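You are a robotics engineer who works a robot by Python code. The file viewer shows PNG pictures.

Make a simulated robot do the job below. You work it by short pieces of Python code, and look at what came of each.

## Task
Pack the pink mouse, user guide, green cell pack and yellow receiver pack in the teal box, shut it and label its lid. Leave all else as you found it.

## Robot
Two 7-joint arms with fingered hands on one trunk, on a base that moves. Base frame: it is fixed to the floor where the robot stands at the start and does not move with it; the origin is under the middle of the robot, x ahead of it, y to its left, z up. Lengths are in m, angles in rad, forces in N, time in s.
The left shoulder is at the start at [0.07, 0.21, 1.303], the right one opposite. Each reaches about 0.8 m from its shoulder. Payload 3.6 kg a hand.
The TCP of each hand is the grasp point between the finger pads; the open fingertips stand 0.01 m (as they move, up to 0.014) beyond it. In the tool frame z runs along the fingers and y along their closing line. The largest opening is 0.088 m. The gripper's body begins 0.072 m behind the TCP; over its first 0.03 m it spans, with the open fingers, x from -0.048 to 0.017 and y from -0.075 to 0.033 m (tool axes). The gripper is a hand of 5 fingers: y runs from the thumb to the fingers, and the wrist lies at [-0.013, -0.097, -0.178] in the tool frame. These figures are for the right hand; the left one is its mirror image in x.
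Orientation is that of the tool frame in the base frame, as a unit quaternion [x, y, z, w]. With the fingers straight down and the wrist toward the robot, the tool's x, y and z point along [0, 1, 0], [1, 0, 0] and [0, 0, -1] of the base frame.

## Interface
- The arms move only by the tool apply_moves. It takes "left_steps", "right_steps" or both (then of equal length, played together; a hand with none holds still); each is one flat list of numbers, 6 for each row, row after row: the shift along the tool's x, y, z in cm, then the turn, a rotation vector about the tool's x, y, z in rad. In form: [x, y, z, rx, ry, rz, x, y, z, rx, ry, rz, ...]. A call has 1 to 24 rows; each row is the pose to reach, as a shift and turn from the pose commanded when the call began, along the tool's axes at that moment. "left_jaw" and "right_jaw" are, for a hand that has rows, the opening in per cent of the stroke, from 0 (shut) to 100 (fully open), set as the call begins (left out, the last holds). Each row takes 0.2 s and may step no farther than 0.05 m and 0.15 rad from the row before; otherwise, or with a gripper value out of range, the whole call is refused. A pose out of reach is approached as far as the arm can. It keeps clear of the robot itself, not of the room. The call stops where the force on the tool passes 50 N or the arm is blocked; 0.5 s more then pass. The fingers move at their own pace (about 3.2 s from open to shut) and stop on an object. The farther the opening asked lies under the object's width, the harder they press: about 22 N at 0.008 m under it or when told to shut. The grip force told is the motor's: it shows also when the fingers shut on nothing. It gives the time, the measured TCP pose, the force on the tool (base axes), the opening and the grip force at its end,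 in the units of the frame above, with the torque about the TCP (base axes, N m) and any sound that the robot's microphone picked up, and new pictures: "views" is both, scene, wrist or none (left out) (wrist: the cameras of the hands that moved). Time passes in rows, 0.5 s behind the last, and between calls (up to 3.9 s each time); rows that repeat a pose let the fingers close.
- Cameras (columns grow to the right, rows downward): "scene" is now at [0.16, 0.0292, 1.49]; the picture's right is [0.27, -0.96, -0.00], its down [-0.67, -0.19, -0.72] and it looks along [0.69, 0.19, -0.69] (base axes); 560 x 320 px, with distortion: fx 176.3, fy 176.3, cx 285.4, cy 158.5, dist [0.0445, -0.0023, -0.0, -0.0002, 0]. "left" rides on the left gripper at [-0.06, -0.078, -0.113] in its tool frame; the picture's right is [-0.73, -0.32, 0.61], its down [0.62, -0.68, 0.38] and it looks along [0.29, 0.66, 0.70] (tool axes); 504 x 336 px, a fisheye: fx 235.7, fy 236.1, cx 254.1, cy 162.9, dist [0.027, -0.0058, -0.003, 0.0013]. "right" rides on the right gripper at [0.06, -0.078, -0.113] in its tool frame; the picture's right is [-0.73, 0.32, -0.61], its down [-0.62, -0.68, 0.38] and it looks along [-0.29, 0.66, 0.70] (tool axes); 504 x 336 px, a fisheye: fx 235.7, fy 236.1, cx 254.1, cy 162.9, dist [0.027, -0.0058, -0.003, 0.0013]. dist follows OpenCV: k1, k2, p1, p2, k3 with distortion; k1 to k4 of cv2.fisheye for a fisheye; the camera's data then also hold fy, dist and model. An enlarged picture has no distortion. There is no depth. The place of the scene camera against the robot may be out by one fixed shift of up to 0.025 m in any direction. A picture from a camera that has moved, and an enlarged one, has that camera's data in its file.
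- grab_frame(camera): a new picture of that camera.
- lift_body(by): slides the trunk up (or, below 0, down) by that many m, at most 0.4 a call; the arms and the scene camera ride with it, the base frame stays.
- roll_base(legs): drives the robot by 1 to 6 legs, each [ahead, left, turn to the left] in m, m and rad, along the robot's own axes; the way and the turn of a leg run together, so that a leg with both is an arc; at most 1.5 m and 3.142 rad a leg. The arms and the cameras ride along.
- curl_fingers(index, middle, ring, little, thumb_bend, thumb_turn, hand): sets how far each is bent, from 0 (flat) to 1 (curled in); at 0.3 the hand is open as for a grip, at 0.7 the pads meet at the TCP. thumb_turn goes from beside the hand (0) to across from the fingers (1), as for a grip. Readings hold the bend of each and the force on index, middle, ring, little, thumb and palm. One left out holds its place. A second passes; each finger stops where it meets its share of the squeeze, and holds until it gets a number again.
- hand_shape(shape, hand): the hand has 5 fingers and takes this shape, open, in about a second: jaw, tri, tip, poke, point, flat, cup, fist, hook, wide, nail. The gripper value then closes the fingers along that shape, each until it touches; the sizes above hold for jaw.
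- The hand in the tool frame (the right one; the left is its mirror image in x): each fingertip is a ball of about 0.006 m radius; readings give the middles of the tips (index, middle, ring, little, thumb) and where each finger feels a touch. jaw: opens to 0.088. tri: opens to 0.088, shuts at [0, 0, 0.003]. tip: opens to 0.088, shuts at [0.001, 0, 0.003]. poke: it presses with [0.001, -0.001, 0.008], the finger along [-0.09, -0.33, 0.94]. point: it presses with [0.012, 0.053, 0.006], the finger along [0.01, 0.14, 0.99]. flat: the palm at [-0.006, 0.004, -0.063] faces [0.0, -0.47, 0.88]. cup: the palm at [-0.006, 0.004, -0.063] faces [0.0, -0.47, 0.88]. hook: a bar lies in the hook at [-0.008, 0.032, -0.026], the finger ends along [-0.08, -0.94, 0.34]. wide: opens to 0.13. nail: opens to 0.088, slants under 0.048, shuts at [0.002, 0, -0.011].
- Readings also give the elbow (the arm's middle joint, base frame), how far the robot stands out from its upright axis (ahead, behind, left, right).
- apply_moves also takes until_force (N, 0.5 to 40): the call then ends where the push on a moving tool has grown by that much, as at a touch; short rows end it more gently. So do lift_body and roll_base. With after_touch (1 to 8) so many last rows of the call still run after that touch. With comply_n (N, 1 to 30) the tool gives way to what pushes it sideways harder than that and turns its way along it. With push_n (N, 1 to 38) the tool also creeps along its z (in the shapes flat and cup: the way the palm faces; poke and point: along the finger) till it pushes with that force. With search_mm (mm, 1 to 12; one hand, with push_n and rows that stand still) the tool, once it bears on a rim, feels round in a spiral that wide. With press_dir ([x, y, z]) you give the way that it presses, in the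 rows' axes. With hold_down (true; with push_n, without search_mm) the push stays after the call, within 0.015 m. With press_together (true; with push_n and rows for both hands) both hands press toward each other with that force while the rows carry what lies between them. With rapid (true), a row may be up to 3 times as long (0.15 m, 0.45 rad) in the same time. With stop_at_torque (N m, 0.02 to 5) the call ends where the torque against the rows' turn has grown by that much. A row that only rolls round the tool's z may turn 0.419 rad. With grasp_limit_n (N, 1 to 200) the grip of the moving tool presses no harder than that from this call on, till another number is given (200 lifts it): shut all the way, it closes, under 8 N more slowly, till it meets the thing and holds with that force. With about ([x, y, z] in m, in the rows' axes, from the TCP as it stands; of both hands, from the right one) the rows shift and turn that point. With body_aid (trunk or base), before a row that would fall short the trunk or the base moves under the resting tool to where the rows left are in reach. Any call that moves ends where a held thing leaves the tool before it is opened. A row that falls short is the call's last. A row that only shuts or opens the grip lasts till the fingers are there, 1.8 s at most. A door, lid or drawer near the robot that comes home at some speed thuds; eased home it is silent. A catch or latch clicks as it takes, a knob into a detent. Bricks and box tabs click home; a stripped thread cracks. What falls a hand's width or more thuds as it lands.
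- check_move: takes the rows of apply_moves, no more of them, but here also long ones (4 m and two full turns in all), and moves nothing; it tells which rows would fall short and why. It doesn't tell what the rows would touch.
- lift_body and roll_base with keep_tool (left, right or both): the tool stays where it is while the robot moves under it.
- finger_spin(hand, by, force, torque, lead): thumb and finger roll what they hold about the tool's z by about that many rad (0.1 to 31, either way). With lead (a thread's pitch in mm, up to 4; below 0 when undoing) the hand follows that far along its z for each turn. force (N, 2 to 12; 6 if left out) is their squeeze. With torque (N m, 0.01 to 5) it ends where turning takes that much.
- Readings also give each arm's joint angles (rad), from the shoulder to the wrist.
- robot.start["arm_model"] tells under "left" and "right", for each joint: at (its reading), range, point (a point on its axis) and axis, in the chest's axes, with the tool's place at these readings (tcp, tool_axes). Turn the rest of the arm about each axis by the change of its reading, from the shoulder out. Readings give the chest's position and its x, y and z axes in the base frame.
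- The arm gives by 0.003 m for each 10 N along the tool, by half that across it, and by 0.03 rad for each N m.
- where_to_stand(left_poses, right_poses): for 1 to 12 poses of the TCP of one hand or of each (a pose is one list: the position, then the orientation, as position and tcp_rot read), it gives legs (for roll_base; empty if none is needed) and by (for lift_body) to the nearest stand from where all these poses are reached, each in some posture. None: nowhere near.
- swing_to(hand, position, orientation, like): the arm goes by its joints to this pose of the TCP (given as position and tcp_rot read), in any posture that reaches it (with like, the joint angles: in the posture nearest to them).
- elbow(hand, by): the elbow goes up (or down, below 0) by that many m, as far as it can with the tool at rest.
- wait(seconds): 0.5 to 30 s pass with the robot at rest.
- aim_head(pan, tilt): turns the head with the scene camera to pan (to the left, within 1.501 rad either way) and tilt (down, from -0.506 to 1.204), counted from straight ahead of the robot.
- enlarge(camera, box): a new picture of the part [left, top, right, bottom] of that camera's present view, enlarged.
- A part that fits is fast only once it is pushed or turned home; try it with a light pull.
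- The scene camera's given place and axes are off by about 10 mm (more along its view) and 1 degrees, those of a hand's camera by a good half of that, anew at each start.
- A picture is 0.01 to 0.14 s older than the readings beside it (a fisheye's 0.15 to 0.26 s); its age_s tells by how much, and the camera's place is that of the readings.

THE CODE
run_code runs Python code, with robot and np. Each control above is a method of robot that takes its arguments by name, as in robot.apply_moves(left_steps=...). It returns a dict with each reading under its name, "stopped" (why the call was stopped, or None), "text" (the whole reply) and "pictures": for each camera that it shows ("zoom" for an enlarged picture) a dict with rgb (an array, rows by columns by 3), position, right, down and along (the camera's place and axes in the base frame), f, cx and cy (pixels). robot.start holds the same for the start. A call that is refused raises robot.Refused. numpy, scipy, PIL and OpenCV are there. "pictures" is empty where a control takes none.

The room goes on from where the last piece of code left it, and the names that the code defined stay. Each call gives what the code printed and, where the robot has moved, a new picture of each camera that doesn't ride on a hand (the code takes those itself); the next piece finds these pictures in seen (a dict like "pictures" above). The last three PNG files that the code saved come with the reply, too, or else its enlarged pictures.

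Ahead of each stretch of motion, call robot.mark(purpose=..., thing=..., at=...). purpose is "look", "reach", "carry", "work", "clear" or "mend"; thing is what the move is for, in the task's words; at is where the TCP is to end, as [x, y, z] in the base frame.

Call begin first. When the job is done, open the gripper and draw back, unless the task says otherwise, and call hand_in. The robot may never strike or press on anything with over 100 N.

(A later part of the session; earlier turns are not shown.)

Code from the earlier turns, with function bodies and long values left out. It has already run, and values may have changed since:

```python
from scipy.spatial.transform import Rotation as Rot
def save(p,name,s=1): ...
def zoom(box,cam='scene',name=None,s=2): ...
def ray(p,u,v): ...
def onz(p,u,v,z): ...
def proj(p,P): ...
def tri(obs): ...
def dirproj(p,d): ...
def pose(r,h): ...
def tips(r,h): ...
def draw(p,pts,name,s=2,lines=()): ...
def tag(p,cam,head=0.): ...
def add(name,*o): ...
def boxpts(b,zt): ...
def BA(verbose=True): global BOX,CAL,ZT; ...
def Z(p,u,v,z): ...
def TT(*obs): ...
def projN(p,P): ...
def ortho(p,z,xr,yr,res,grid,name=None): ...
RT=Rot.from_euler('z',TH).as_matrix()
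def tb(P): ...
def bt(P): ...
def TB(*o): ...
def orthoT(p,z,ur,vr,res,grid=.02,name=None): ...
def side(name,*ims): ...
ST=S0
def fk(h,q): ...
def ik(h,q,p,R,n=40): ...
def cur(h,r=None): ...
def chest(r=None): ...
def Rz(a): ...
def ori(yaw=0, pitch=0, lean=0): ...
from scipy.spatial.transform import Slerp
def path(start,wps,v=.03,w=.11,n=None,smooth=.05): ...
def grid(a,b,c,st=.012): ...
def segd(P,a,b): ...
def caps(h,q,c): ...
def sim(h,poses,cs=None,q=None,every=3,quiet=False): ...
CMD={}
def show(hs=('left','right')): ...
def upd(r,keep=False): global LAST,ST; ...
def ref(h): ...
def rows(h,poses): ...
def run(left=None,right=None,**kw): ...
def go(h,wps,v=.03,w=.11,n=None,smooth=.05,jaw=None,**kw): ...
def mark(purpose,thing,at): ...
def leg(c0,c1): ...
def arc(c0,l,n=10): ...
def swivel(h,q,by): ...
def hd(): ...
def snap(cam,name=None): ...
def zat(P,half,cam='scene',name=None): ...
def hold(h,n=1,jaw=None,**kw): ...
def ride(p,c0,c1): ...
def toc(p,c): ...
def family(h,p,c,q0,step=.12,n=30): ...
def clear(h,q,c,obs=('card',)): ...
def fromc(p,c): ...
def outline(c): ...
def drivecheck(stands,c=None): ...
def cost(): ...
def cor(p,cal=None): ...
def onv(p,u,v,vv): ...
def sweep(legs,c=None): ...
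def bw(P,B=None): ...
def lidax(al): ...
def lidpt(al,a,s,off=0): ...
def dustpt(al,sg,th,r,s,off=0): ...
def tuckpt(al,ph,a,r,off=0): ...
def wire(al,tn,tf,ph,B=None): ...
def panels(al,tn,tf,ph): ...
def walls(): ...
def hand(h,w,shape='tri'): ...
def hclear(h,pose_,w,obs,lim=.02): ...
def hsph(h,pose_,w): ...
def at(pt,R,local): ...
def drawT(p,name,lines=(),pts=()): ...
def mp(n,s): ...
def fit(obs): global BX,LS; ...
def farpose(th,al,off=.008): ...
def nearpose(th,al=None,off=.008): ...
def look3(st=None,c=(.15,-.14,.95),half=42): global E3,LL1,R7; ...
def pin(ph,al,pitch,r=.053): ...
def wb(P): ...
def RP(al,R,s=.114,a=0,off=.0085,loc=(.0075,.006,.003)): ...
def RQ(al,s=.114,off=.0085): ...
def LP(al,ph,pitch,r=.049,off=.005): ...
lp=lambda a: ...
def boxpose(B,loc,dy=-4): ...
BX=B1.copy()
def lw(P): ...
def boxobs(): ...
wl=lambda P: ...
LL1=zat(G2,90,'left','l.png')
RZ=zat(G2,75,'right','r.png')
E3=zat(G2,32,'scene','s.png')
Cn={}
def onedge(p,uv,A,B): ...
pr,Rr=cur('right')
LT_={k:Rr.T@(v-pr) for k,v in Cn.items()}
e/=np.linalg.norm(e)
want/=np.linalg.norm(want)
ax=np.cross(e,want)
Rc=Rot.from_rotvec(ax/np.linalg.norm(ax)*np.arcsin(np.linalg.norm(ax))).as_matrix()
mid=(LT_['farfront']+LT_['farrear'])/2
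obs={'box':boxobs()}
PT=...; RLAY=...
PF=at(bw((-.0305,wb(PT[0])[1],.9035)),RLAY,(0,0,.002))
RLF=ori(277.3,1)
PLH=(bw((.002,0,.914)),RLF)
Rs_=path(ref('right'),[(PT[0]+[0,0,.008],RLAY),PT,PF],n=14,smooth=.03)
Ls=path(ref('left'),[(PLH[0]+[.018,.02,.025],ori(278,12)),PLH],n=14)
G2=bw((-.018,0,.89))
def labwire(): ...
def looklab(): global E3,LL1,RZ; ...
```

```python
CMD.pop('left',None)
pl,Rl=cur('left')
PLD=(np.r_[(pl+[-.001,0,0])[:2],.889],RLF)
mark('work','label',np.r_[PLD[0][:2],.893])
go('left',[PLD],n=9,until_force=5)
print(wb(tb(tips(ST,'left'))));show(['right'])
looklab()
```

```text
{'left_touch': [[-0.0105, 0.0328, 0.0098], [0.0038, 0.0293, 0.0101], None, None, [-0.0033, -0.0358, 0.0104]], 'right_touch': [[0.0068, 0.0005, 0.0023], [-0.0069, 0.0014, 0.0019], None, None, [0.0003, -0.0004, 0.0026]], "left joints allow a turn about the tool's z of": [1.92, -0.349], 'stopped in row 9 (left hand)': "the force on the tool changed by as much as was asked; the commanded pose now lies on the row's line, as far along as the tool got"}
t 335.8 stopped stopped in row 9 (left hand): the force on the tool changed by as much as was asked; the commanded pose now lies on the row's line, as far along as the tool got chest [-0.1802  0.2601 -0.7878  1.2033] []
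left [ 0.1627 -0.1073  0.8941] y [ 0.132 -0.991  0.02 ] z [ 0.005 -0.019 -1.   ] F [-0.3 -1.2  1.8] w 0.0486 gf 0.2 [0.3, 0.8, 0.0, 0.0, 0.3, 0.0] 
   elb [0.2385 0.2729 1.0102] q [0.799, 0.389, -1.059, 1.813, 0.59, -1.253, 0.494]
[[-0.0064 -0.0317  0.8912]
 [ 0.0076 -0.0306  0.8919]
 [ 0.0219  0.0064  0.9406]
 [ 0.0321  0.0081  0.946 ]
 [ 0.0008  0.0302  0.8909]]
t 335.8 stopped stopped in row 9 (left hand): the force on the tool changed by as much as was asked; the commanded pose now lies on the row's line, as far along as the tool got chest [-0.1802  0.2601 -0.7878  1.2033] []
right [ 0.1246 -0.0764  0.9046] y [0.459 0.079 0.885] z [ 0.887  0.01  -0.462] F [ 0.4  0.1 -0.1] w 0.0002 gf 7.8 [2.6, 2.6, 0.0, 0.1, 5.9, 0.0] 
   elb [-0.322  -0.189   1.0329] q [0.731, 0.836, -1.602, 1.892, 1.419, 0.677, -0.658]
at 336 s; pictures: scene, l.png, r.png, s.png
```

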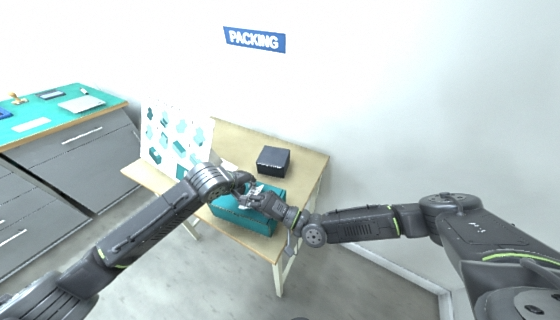

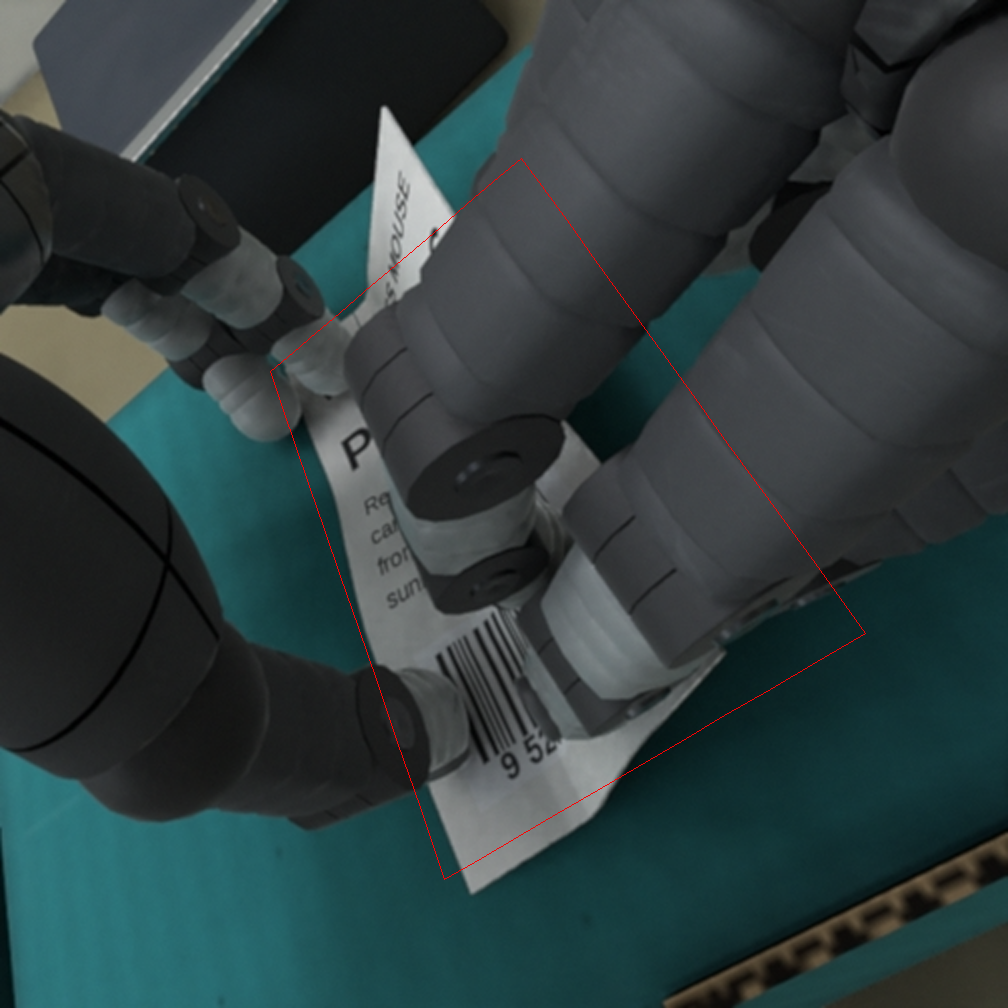

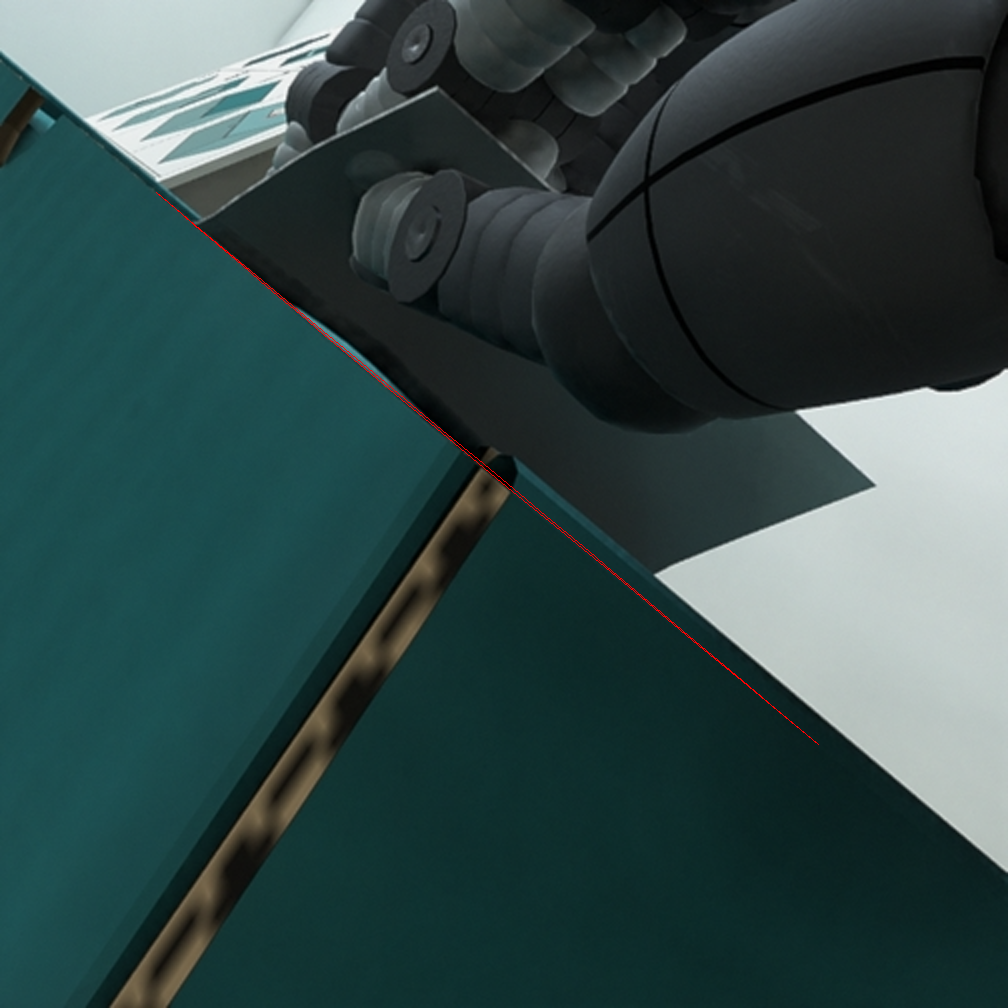

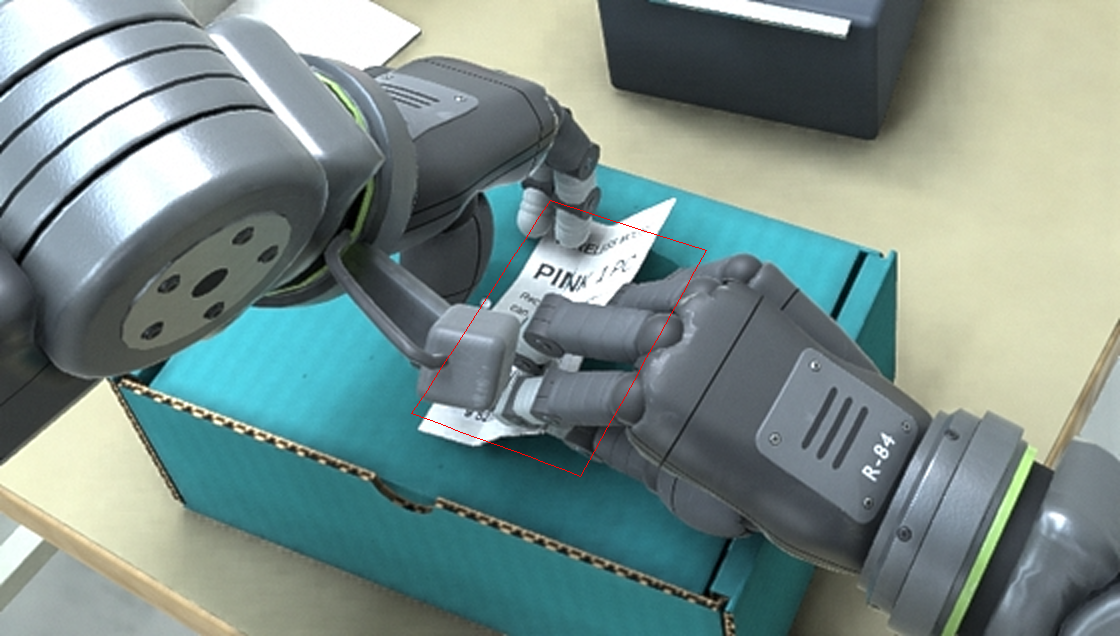

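```python
hold('left',3,push_n=6,hold_down=True)
CMD.clear();pr,Rr=cur('right')
back=Rz(BX[2])@np.array([-np.cos(.7),0,np.sin(.7)])
PO=((.03,-.095,.975),ori(0,45))
mark('clear','label',PO[0])
q1=(pr+Rr[:,1]*.007,Rr)
Rs_=[(pr+Rr[:,1]*.001,Rr),(pr+Rr[:,1]*.004,Rr),q1,(q1[0]+back*.006,Rr),(q1[0]+back*.016,Rr)]
Rs_+=path(Rs_[-1],[(q1[0]+back*.04,Rr),PO],n=7)
sim('right',Rs_,every=11)
run(right=Rs_,right_jaw=24);show(['left'])
looklab()
```

```text
{'left_mean force': [-0.82, 0.7, 4.35], 'left_still pressing with': 6, 'left_touch': [[-0.0115, 0.0332, 0.0097], [0.0038, 0.0288, 0.0097], None, None, [-0.0032, -0.0348, 0.0099]], 'right_mean force': [0.62, -0.24, -0.75], 'right_touch': [[0.0069, 0.0005, 0.0029], [-0.0067, -0.0001, 0.002], None, None, [0.0005, -0.0009, 0.0017]], "left joints allow a turn about the tool's z of": [1.92, -0.349]}
t 336.9 stopped None chest [-0.1803  0.2606 -0.7879  1.205 ] []
left [ 0.1626 -0.1077  0.8937] y [ 0.13  -0.991  0.023] z [ 0.005 -0.023 -1.   ] F [-0.4  1.3  5.7] w 0.0488 gf 0.0 [1.6, 2.8, 0.0, 0.0, 1.1, 0.0] 
   elb [0.2405 0.2716 1.0098] q [0.798, 0.389, -1.058, 1.812, 0.588, -1.248, 0.49]
0 [ 0.125 -0.076  0.905] err0.000 q [ 0.73  0.83 -1.6   1.88  1.41  0.68 -0.64] elb [-0.32 -0.19  1.04] {}
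11 [ 0.03  -0.095  0.975] err0.000 q [ 0.87  1.29 -1.58  2.4   2.19  0.44 -1.18] elb [-0.42 -0.2   1.13] {}
{'left_still pressing with': 6, 'left_touch': [None, [0.009, 0.0295, 0.0106], None, None, None], 'right_touch': [None, None, None, None, [0.0, -0.0133, 0.0035]], "right joints allow a turn about the tool's z of": [0.349, -0.349]}
t 341.2 stopped None chest [-0.1806  0.2605 -0.7879  1.2049] []
right [ 0.0296 -0.0957  0.9755] y [0.707 0.001 0.707] z [ 0.707 -0.005 -0.707] F [ 0.6 -0.4  1. ] w 0.0223 gf 0.0 [0.0, 0.0, 0.0, 0.1, 0.4, 0.1] 
   elb [-0.4251 -0.1952  1.1314] q [0.867, 1.293, -1.566, 2.412, 2.213, 0.443, -1.203]
t 341.2 stopped None chest [-0.1806  0.2605 -0.7879  1.2049] []
left [ 0.1633 -0.1081  0.8934] y [ 0.124 -0.992  0.023] z [ 0.003 -0.023 -1.   ] F [ 0.2 -0.6  3.5] w 0.0481 gf 0.0 [0.0, 4.8, 0.0, 0.0, 0.0, 0.0] 
   elb [0.2399 0.2754 1.009 ] q [0.798, 0.391, -1.058, 1.806, 0.593, -1.241, 0.482]
at 341 s; pictures: scene, l.png, r.png, s.png
```

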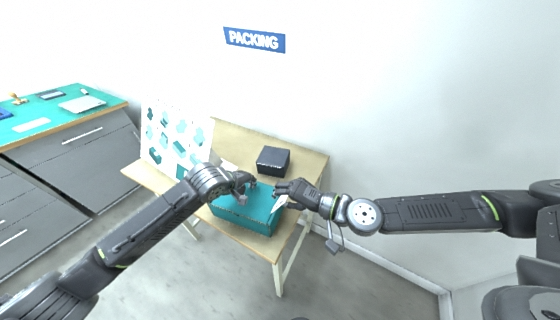

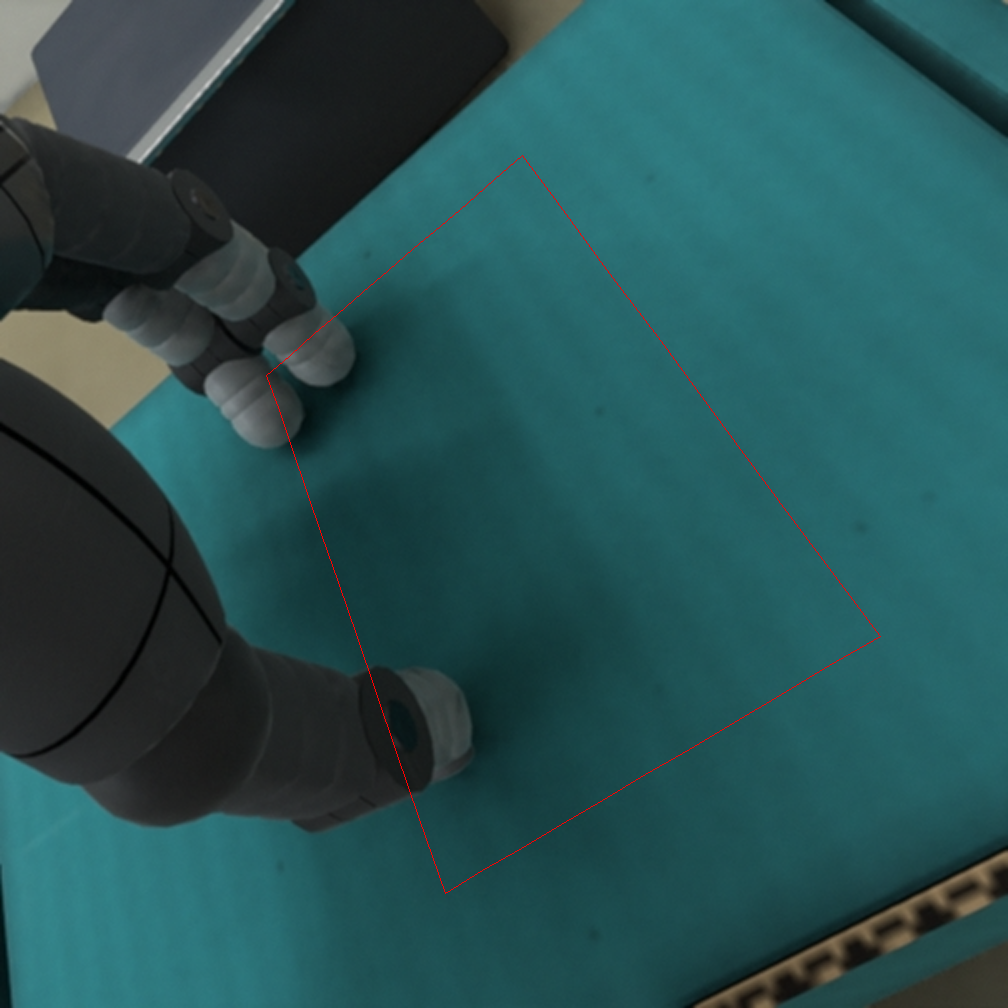

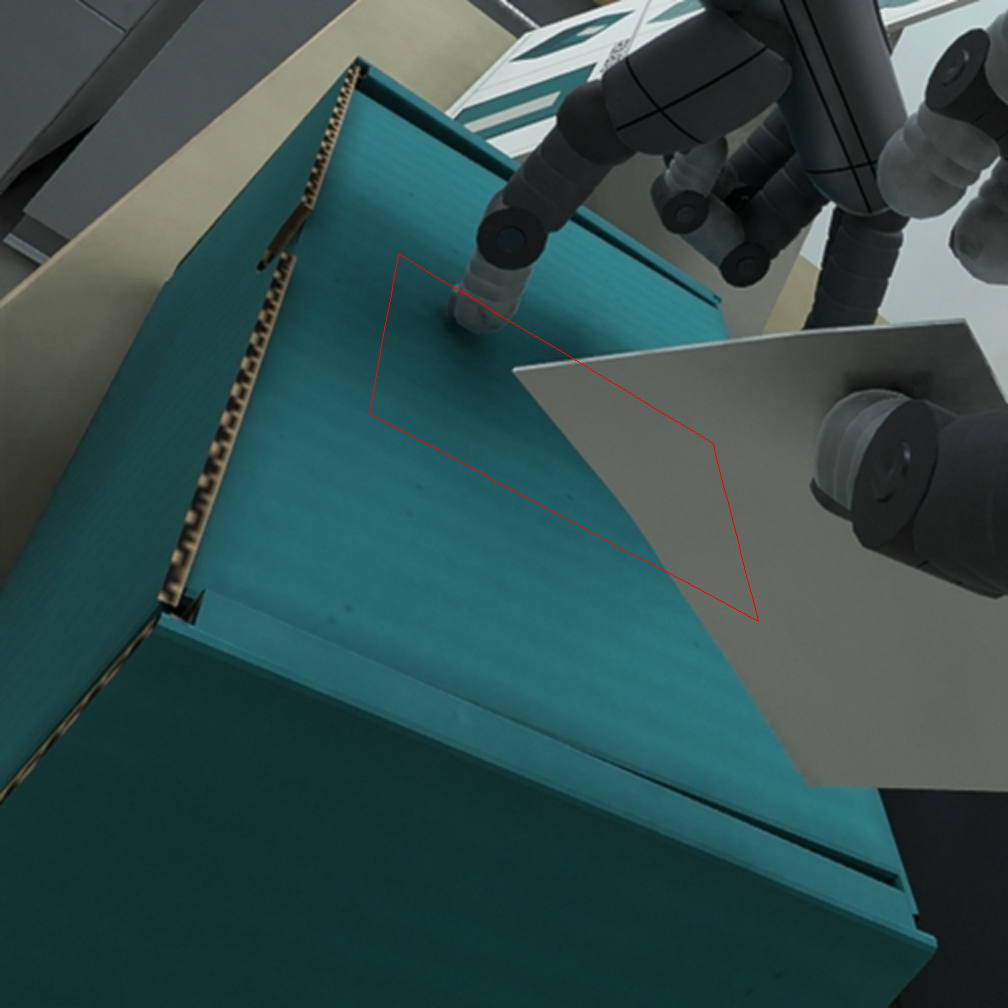

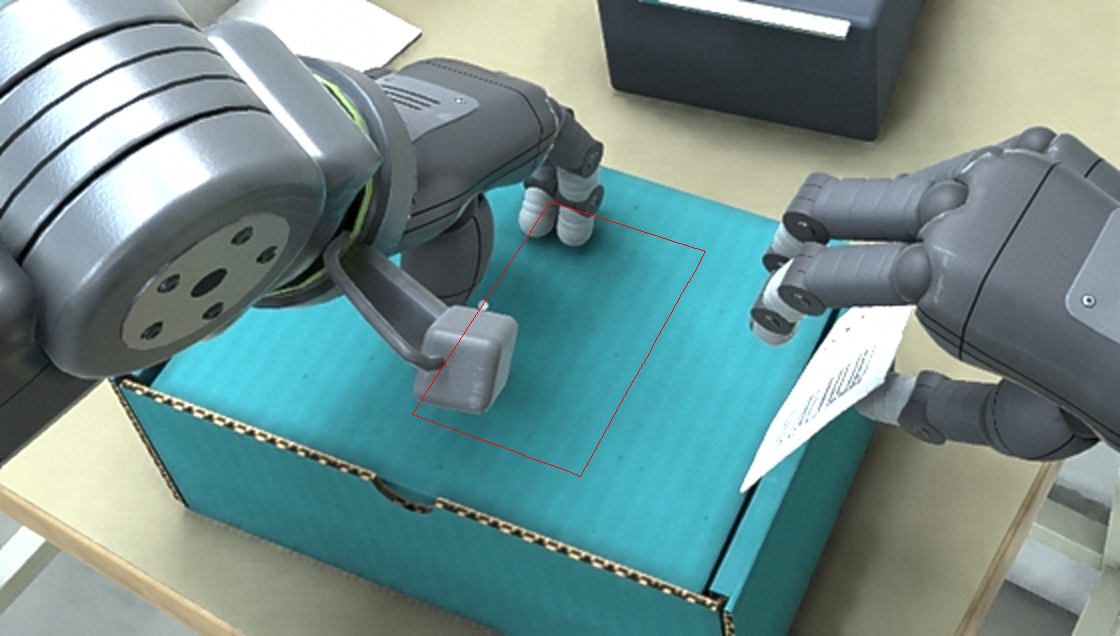

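```python
G3=cur('right')[0]+[0,-.03,-.03]
LL1=zat(G3,70,'left','l.png');RZ=zat(G3,80,'right','r.png');E3=zat(G3,20,'scene','s.png')
print(ST['right_fingertips'],ST['time'])
```

```text
[[0.0068, 0.0175, 0.0032], [-0.0062, 0.0165, 0.0034], [-0.0213, -0.006, -0.0454], [-0.0313, -0.0071, -0.0525], [0.0001, -0.0192, 0.0016]] 341.2
at 341 s; pictures: l.png, r.png, s.png
```

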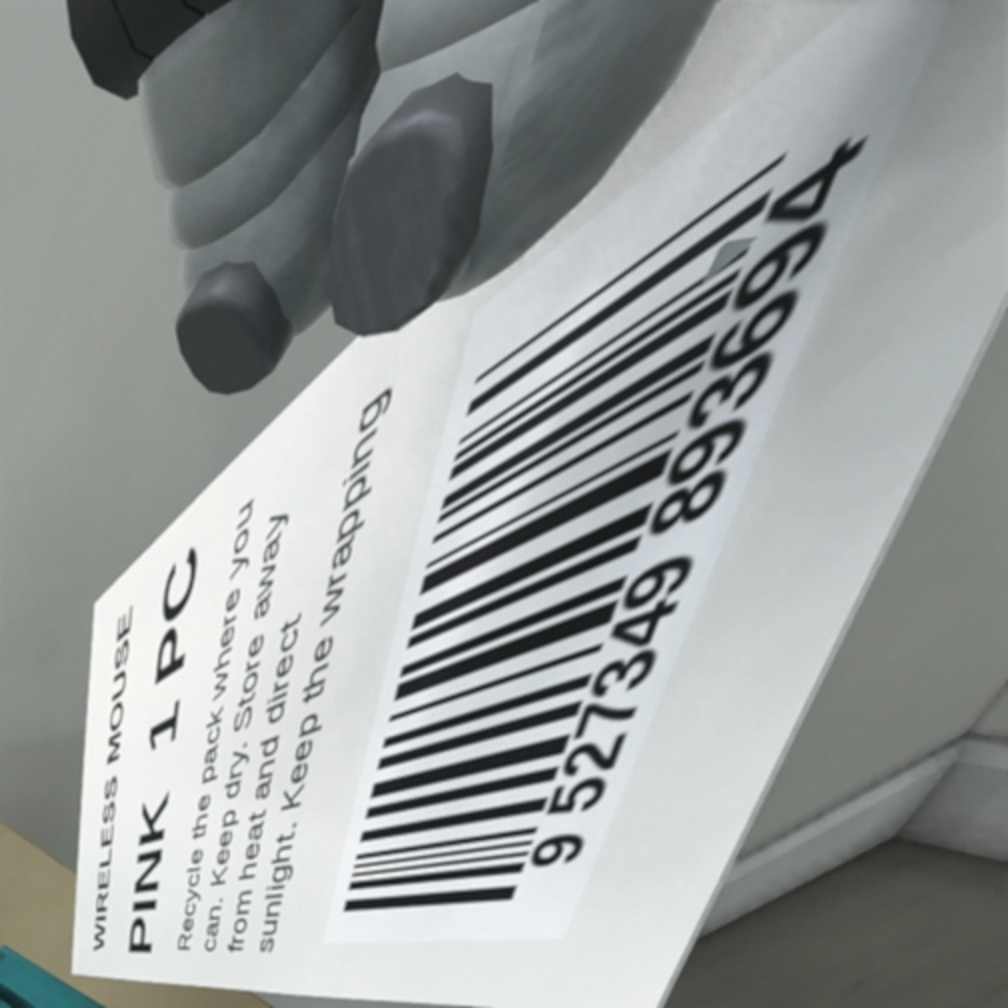

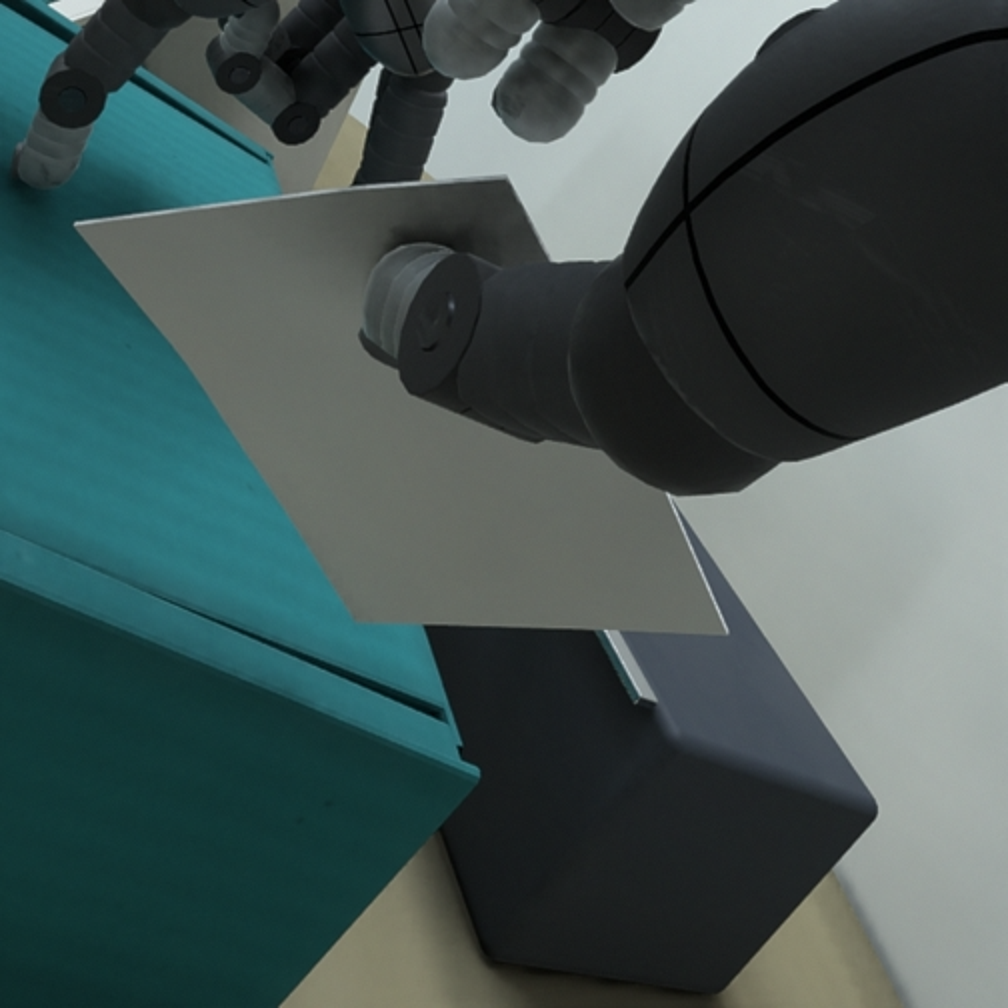

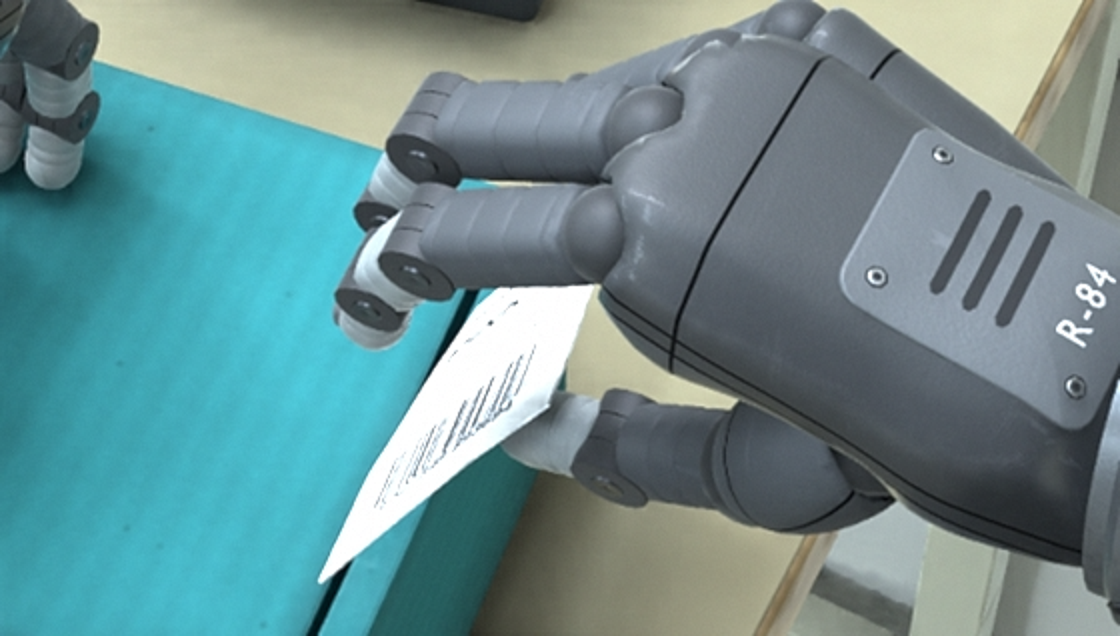

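```python
Cn={}
for n,o in {'farfront':((RZ,75,224),(E3,320,583)),'farrear':((LL1,72,972),(RZ,356,622)),'nearrear':((RZ,728,634),(LL1,95,603)),'nearfront':((E3,551,406),(RZ,508,177))}.items():
    X,e=TB(*o);Cn[n]=X;print(n,wb(X),e)
pr,Rr=cur('right');LT_={k:Rr.T@(v-pr) for k,v in Cn.items()}
TH=np.array(ST['right_fingertips'][4]);print('thumb',wb(pr+Rr@TH))
e=(Cn['farfront']-Cn['farrear']+Cn['nearfront']-Cn['nearrear']);e/=np.linalg.norm(e)
ax=np.cross(e,want);Rc=Rot.from_rotvec(ax/np.linalg.norm(ax)*np.arcsin(np.linalg.norm(ax))).as_matrix()
mid=(LT_['farfront']+LT_['farrear'])/2
for dp in(-8,-4,0,8):
    R=Rot.from_rotvec(want*np.radians(dp)).as_matrix()@Rc@Rr
    P=at(bw((.0105,0,.885)),R,mid);print(dp,wb(P[0]),R[:,2],'thumb',wb(P[0]+R@TH),{k:wb(P[0]+R@v) for k,v in LT_.items()})
    P=at(bw((-.038,.033,.895)),R,TH);print('   ',hclear('right',P,.024,obs,.02))
    for b in(-.03,.032):
        PL=at(bw((.001,b,.886)),ori(277.3,20),(-.001,-.001,.008));print('   L',hclear('left',PL,0,{'R':hsph('right',P,.024)},.03))
```

```text
farfront [-0.1114  0.0548  0.934 ] [0.0005 0.0005]
farrear [-0.1046 -0.0297  0.8969] [0.0007 0.0007]
nearrear [-0.1382 -0.0509  0.9425] [0.0009 0.0009]
nearfront [-0.1461  0.0344  0.9787] [0.0001 0.0001]
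thumb [-0.1421  0.0295  0.9608]
-8 [-0.0156  0.0403  0.9298] [ 0.8053 -0.3318 -0.4914] thumb [-0.0259  0.0367  0.9139] {'farfront': array([0.0107, 0.0463, 0.8844]), 'farrear': array([ 0.0103, -0.0463,  0.8856]), 'nearrear': array([-0.0308, -0.0441,  0.93  ]), 'nearfront': array([-0.0312,  0.0489,  0.9275])}
    {'box': [('ttip', 0.004), ('td', 0.005), ('tm', 0.011)]}
   L {'R': [('cam', -0.004), ('tb', 0.003), ('h1', 0.015)]}
   L {'R': [('ipip', 0.001), ('idip', 0.007), ('imcp', 0.01)]}
-4 [-0.0124  0.0404  0.9315] [ 0.769  -0.3375 -0.543 ] thumb [-0.0237  0.0368  0.9163] {'farfront': array([0.0107, 0.0463, 0.8844]), 'farrear': array([ 0.0103, -0.0463,  0.8856]), 'nearrear': array([-0.0276, -0.044 ,  0.9328]), 'nearfront': array([-0.0281,  0.0489,  0.9303])}
    {'box': [('ttip', 0.004), ('td', 0.006), ('tm', 0.013)]}
   L {'R': [('cam', -0.003), ('tb', 0.003), ('h1', 0.014)]}
   L {'R': [('ipip', 0.0), ('idip', 0.004), ('imcp', 0.009)]}
0 [-0.009   0.0404  0.933 ] [ 0.7292 -0.3436 -0.5918] thumb [-0.0214  0.0368  0.9187] {'farfront': array([0.0107, 0.0463, 0.8844]), 'farrear': array([ 0.0103, -0.0463,  0.8856]), 'nearrear': array([-0.0243, -0.044 ,  0.9353]), 'nearfront': array([-0.0247,  0.049 ,  0.9329])}
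    {'box': [('ttip', 0.004), ('td', 0.007), ('tm', 0.016)]}
   L {'R': [('cam', -0.002), ('tb', 0.003), ('h1', 0.012)]}
   L {'R': [('ipip', 0.0), ('idip', 0.002), ('tb', 0.007)]}
8 [-0.002   0.0404  0.9352] [ 0.64   -0.3568 -0.6806] thumb [-0.0163  0.0369  0.9228] {'farfront': array([0.0108, 0.0463, 0.8843]), 'farrear': array([ 0.0102, -0.0463,  0.8857]), 'nearrear': array([-0.0171, -0.0439,  0.9397]), 'nearfront': array([-0.0176,  0.0491,  0.9373])}
    {'box': [('ttip', 0.004), ('td', 0.009), ('tm', 0.02)]}
   L {'R': [('cam', -0.006), ('tb', 0.001), ('h1', 0.008)]}
   L {'R': [('idip', -0.002), ('tb', 0.001), ('ipip', 0.002)]}
at 341 s; pictures: none, as the robot has not moved
```

```python
R2=Rot.from_rotvec(want*np.radians(-6)).as_matrix()@Rc@Rr
THc=np.array([0,-.003,.002])
PH=at(bw((-.03,.036,.932)),R2,THc)
PFt=at(bw((-.038,.036,.895)),R2,THc)
RPK=ori(255,20);PK=np.array([-.001,-.001,.008])
def PLK(a,b,z): return at(bw((a,b,z)),RPK,PK)
for b in(-.033,0,.033):print(hclear('left',PLK(.001,b,.886),0,{'R':hsph('right',PFt,0)},.04))
CMD.clear()
Rs_=path(ref('right'),[((pr+PH[0])/2+[0,0,.01],Slerp([0,1],Rot.from_matrix([Rr,R2]))(.7).as_matrix()),PH],n=11)
pl,Rl=cur('left')
Ls=path((pl,Rl),[(pl+[.004,0,.014],None),PLK(.022,-.03,.915)],n=11)
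print([round(float(min((p+R@v)[2] for v in LT_.values())),3) for p,R in Rs_])
for a,b in list(zip(Ls,Rs_))[::2]:print(hclear('left',a,.03,{'R':hsph('right',b,0.01)},.03))
q=sim('left',Ls+[PLK(.001,-.033,.886),PLK(.001,.033,.886),PLK(-.04,.033,.886),PLK(-.04,-.033,.886)],every=2);sim('right',Rs_+[PFt],every=5)
```

```text
{}
{'R': [('td', 0.031), ('itip', 0.031), ('idip', 0.032)]}
{'R': [('idip', 0.014), ('itip', 0.015), ('ipip', 0.019)]}
[0.898, 0.899, 0.901, 0.903, 0.906, 0.908, 0.906, 0.901, 0.897, 0.892, 0.889]
{}
{}
{}
{}
{}
{}
Traceback (most recent call last):
  File "code125", line 15, in <module>
    q=sim('left',Ls+[PLK(.001,-.033,.886),PLK(.001,.033,.886),PLK(-.04,.033,.886),PLK(-.04,-.033,.886)],every=2);sim('right',Rs_+[PFt],every=5)
  File "code11", line 60, in sim
    cs=chest() if cs is None else np.array(cs,float)
       ~~~~~^^
  File "code11", line 26, in chest
    r=r or ST;c=tb(r['chest position']);ax=np.array(r['chest axes'])[0];return np.array([c[0],c[1],np.arctan2(ax[1],ax[0])-TH,c[2]])
                                                                               ~~~~~~~~^^^^^^^^^^^^^^^^^^^^^^^^^^^^^^^^^^^^^^^^^^^^^
ValueError: setting an array element with a sequence. The requested array has an inhomogeneous shape after 1 dimensions. The detected shape was (4,) + inhomogeneous part.
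at 341 s; pictures: none, as the robot has not moved
```

```python
THo=TH.copy();TH=float(np.arctan2(RT[1,0],RT[0,0]));print(TH,chest())
PH=at(bw((-.03,.036,.934)),R2,THc)
Rs_=path(ref('right'),[((pr+PH[0])/2+[0,0,.01],Slerp([0,1],Rot.from_matrix([Rr,R2]))(.7).as_matrix()),PH],n=11)
q=sim('left',Ls+[PLK(.001,-.033,.886),PLK(.001,.033,.886),PLK(-.04,.033,.886),PLK(-.04,-.033,.886)],every=2);sim('right',Rs_+[PFt],every=5)
```

```text
0.4335 [-0.1806  0.2605 -0.7879  1.2049]
0 [ 0.165 -0.108  0.9  ] err0.000 q [ 0.81  0.39 -1.05  1.8   0.61 -1.25  0.47] elb [0.24 0.27 1.01] {}
2 [ 0.171 -0.112  0.91 ] err0.000 q [ 0.81  0.42 -1.03  1.8   0.66 -1.17  0.4 ] elb [0.25 0.28 1.02] {}
4 [ 0.176 -0.118  0.913] err0.000 q [ 0.81  0.45 -1.02  1.79  0.74 -1.05  0.28] elb [0.25 0.29 1.02] {}
6 [ 0.181 -0.123  0.917] err0.000 q [ 0.8   0.48 -1.01  1.76  0.83 -0.93  0.14] elb [0.25 0.29 1.02] {}
8 [ 0.186 -0.129  0.92 ] err0.000 q [ 0.81  0.51 -1.01  1.72  0.97 -0.82 -0.03] elb [0.26 0.3  1.02] {}
10 [ 0.189 -0.132  0.923] err0.000 q [ 0.82  0.52 -1.02  1.69  1.08 -0.75 -0.17] elb [0.26 0.3  1.03] {}
12 [ 0.16  -0.073  0.894] err0.000 q [ 0.65  0.66 -1.02  1.91  0.94 -0.7  -0.06] elb [0.25 0.36 1.01] {}
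14 [ 0.128 -0.143  0.894] err0.000 q [ 0.73  0.41 -1.06  1.72  0.84 -0.75 -0.01] elb [0.23 0.29 1.  ] {}
0 [ 0.033 -0.095  0.975] err0.000 q [ 0.86  1.27 -1.57  2.4   2.21  0.46 -1.23] elb [-0.42 -0.2   1.13] {}
5 [ 0.075 -0.085  0.967] err0.000 q [ 0.84  1.06 -1.62  2.33  2.16  0.69 -1.51] elb [-0.37 -0.21  1.09] {}
10 [ 0.128 -0.074  0.937] err0.000 q [ 0.81  0.82 -1.64  2.13  2.06  0.8  -1.61] elb [-0.31 -0.2   1.04] {}
11 [ 0.12  -0.075  0.898] err0.000 q [ 0.73  0.8  -1.65  2.03  1.9   0.8  -1.48] elb [-0.31 -0.19  1.03] {}
at 341 s; pictures: none, as the robot has not moved
```

```python
mark('mend','label',PFt[0])
run(left=Ls,right=Rs_,right_jaw=0,left_jaw=5,grasp_limit_n=5)
upd(robot.hand_shape(shape='poke',hand='left'),keep=True);show()
print(ST['left_fingertips'],ST['right_fingertips'])
G2=bw((-.018,0,.90));looklab()
```

```text
{'right_touch': [[0.0073, -0.0042, 0.003], [-0.0083, -0.0051, 0.0028], None, None, [-0.0001, -0.0056, 0.0018]], "left joints allow a turn about the tool's z of": [2.443, -1.047], "right joints allow a turn about the tool's z of": [2.094, -1.571]}
t 344.0 stopped None chest [-0.1802  0.2608 -0.7878  1.204 ] []
left [ 0.188  -0.1321  0.9219] y [-0.24  -0.91   0.338] z [-0.088 -0.326 -0.941] F [-0.7 -0.1 -0.1] w 0.0059 gf 0.1 [0.0, 0.0, 0.0, 0.0, 0.0, 0.1] 
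   elb [0.2596 0.3034 1.0205] q [0.812, 0.517, -1.009, 1.702, 1.068, -0.763, -0.148]
right [ 0.1289 -0.0706  0.9371] y [0.603 0.233 0.763] z [ 0.786 -0.332 -0.521] F [ 0.2  0.1 -0.6] w 0.0 gf 4.8 [2.0, 2.1, 0.1, 0.1, 3.2, 0.0] 
   elb [-0.3076 -0.199   1.0445] q [0.824, 0.815, -1.658, 2.142, 2.077, 0.82, -1.62]
{'right_touch': [[0.0069, -0.0035, 0.0029], [-0.0076, -0.0051, 0.0031], None, None, [-0.0011, -0.0053, 0.0021]]}
t 345.6 stopped None chest [-0.1802  0.2609 -0.7878  1.204 ] []
left [ 0.1879 -0.132   0.9218] y [-0.24  -0.91   0.338] z [-0.09  -0.326 -0.941] F [ 0.5 -0.6  0.1] w 0.0 gf 0.0 [0.1, 0.1, 0.0, 0.0, 0.0, 0.0] 
   elb [0.2596 0.3034 1.0205] q [0.812, 0.517, -1.009, 1.702, 1.066, -0.763, -0.147]
right [ 0.129  -0.0707  0.9368] y [0.602 0.23  0.765] z [ 0.787 -0.332 -0.52 ] F [ 0.1 -0.8 -0.2] w 0.0 gf 4.8 [2.2, 1.9, 0.1, 0.1, 3.4, 0.0] 
   elb [-0.3076 -0.199   1.0445] q [0.824, 0.815, -1.656, 2.14, 2.077, 0.819, -1.618]
[[-0.0022, 0.0025, 0.0027], [0.0085, -0.0037, -0.0343], [0.0209, -0.006, -0.0423], [0.0324, -0.0074, -0.0484], [-0.01, 0.0014, -0.0311]] [[0.0072, 0.0008, 0.0036], [-0.0072, -0.0005, 0.0032], [-0.0205, -0.0039, -0.0541], [-0.0313, -0.0048, -0.0577], [0.0016, -0.01, 0.001]]
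at 346 s; pictures: scene, l.png, r.png, s.png
```

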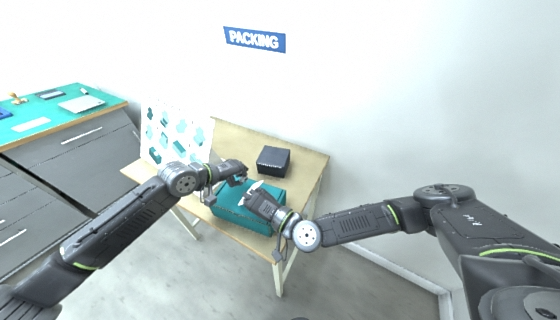

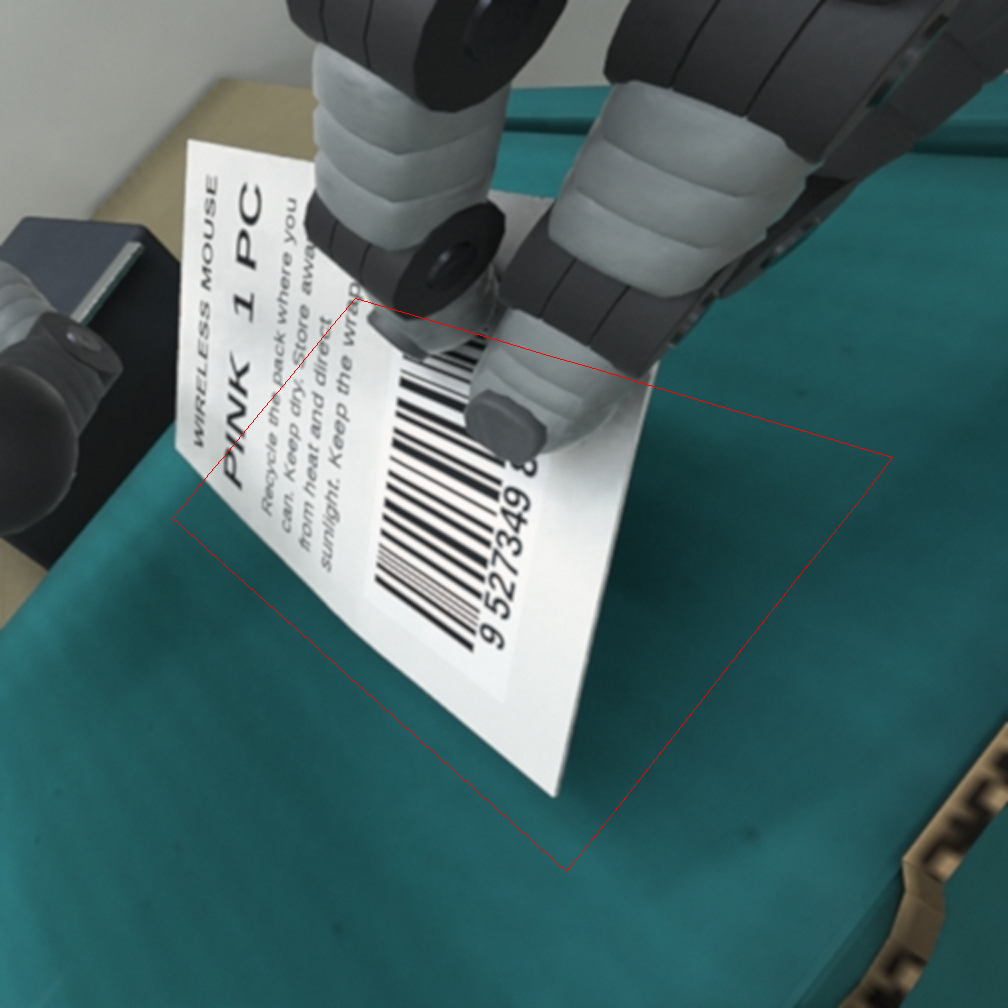

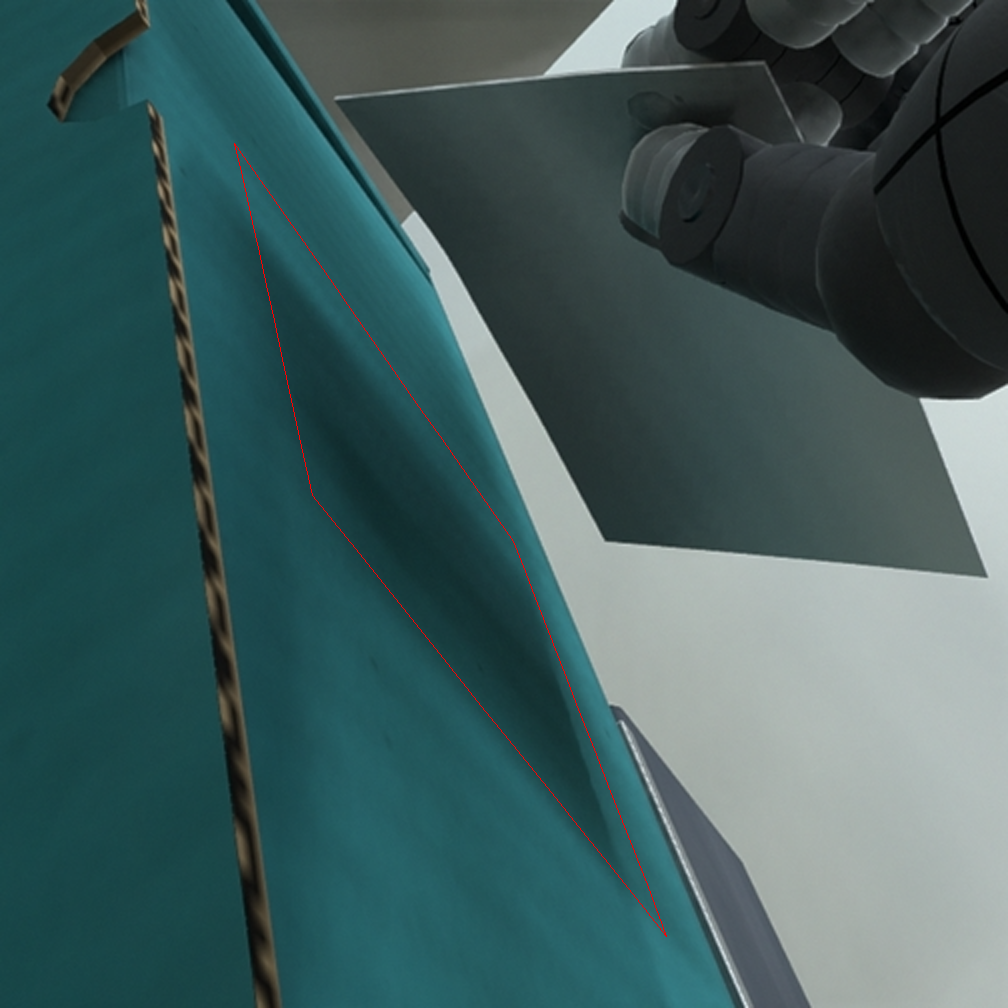

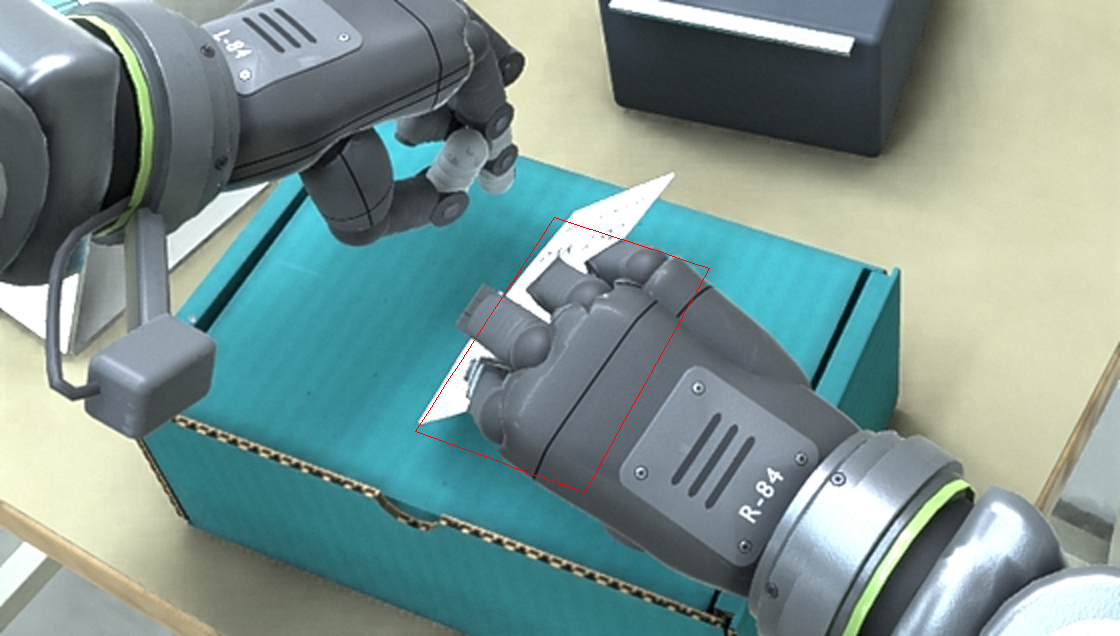

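```python
Cn={}
for n,o in {'farfront':((RZ,335,98),(E3,419,426),(LL1,556,797)),'farrear':((LL1,176,447),(RZ,605,541),(E3,572,214)),'nearrear':((RZ,988,577),(LL1,188,139),(E3,674,173))}.items():
    X,e=TB(*o);Cn[n]=X;print(n,wb(X),e)
pr,Rr=cur('right');LT_={k:Rr.T@(v-pr) for k,v in Cn.items()}
THc=np.array(ST['right_fingertips'][4]);print('thumb',wb(pr+Rr@THc),wb(tb(tips(ST,'right'))))
e=(Cn['farfront']-Cn['farrear']);e/=np.linalg.norm(e)
ax=np.cross(e,want);Rc=Rot.from_rotvec(ax/np.linalg.norm(ax)*np.arcsin(np.linalg.norm(ax))).as_matrix();print(np.degrees(ax))
mid=(LT_['farfront']+LT_['farrear'])/2
R3=Rc@Rr;PT=at(bw((.012,0,.885)),R3,mid);print(wb(PT[0]+R3@THc),{k:wb(PT[0]+R3@v) for k,v in LT_.items()})
```

```text
farfront [0.0049 0.0473 0.8984] [0.0007 0.0018 0.0013]
farrear [-0.0008 -0.0415  0.898 ] [0.0006 0.0011 0.0011]
nearrear [-0.0429 -0.0402  0.9401] [0.0007 0.0008 0.0006]
thumb [-0.0331  0.0395  0.928 ] [[-0.023   0.045   0.9328]
 [-0.0277  0.0321  0.9375]
 [-0.0755  0.0444  0.9698]
 [-0.0814  0.0362  0.9751]
 [-0.0331  0.0395  0.928 ]]
[-1.4265 -0.1084  3.6729]
[-0.0255  0.0349  0.914 ] {'farfront': array([0.012 , 0.0445, 0.8841]), 'farrear': array([ 0.012 , -0.0445,  0.8859]), 'nearrear': array([-0.0302, -0.0448,  0.928 ])}
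at 346 s; pictures: none, as the robot has not moved
```

```python
CMD.clear()
w=[(PT[0]+[0,0,.004],R3),PT,at(bw((-.0325,.035,.9035)),R3,THc),at(bw((-.0355,.035,.894)),R3,THc)]
Rs_=path(ref('right'),w,n=11,smooth=.02)
print(hclear('right',w[-1],.006,obs,.02))
PK=np.array(ST['left_fingertips'][0])
def PLK(a,b,z): return at(bw((a,b,z+.006)),RPK,PK)
Ls=path(ref('left'),[PLK(.016,-.031,.908),PLK(.001,-.032,.896)],n=11)
run(left=Ls,right=Rs_)
G2=bw((-.018,0,.89));looklab();print(wb(tb(tips(ST,'left')))[0],wb(tb(tips(ST,'right')))[4])
```

```text
{'box': [('td', 0.003), ('ttip', 0.003), ('tm', 0.008)]}
{'right_touch': [[0.0059, -0.0038, 0.0033], [-0.0081, -0.0046, 0.0029], None, None, [0.0, -0.0058, 0.0015]], "left joints allow a turn about the tool's z of": [2.618, -1.222], "right joints allow a turn about the tool's z of": [2.269, -1.745]}
t 348.3 stopped None chest [-0.1803  0.2609 -0.7878  1.204 ] []
left [ 0.1717 -0.1354  0.9029] y [-0.241 -0.909  0.34 ] z [-0.085 -0.329 -0.94 ] F [ 0.4 -0.4 -0.4] w 0.0 gf 0.0 [0.0, 0.0, 0.0, 0.0, 0.0, 0.0] 
   elb [0.2504 0.2971 1.0106] q [0.771, 0.487, -1.026, 1.698, 0.993, -0.735, -0.12]
right [ 0.1265 -0.0762  0.9038] y [0.582 0.289 0.76 ] z [ 0.81  -0.289 -0.51 ] F [1.  0.2 0.2] w 0.0 gf 5.0 [2.2, 1.8, 0.0, 0.0, 3.5, 0.0] 
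   elb [-0.3129 -0.1915  1.037 ] q [0.785, 0.817, -1.669, 2.016, 1.859, 0.731, -1.426]
[ 0.0038 -0.0301  0.9009] [-0.0363  0.0338  0.895 ]
at 348 s; pictures: scene, l.png, r.png, s.png
```

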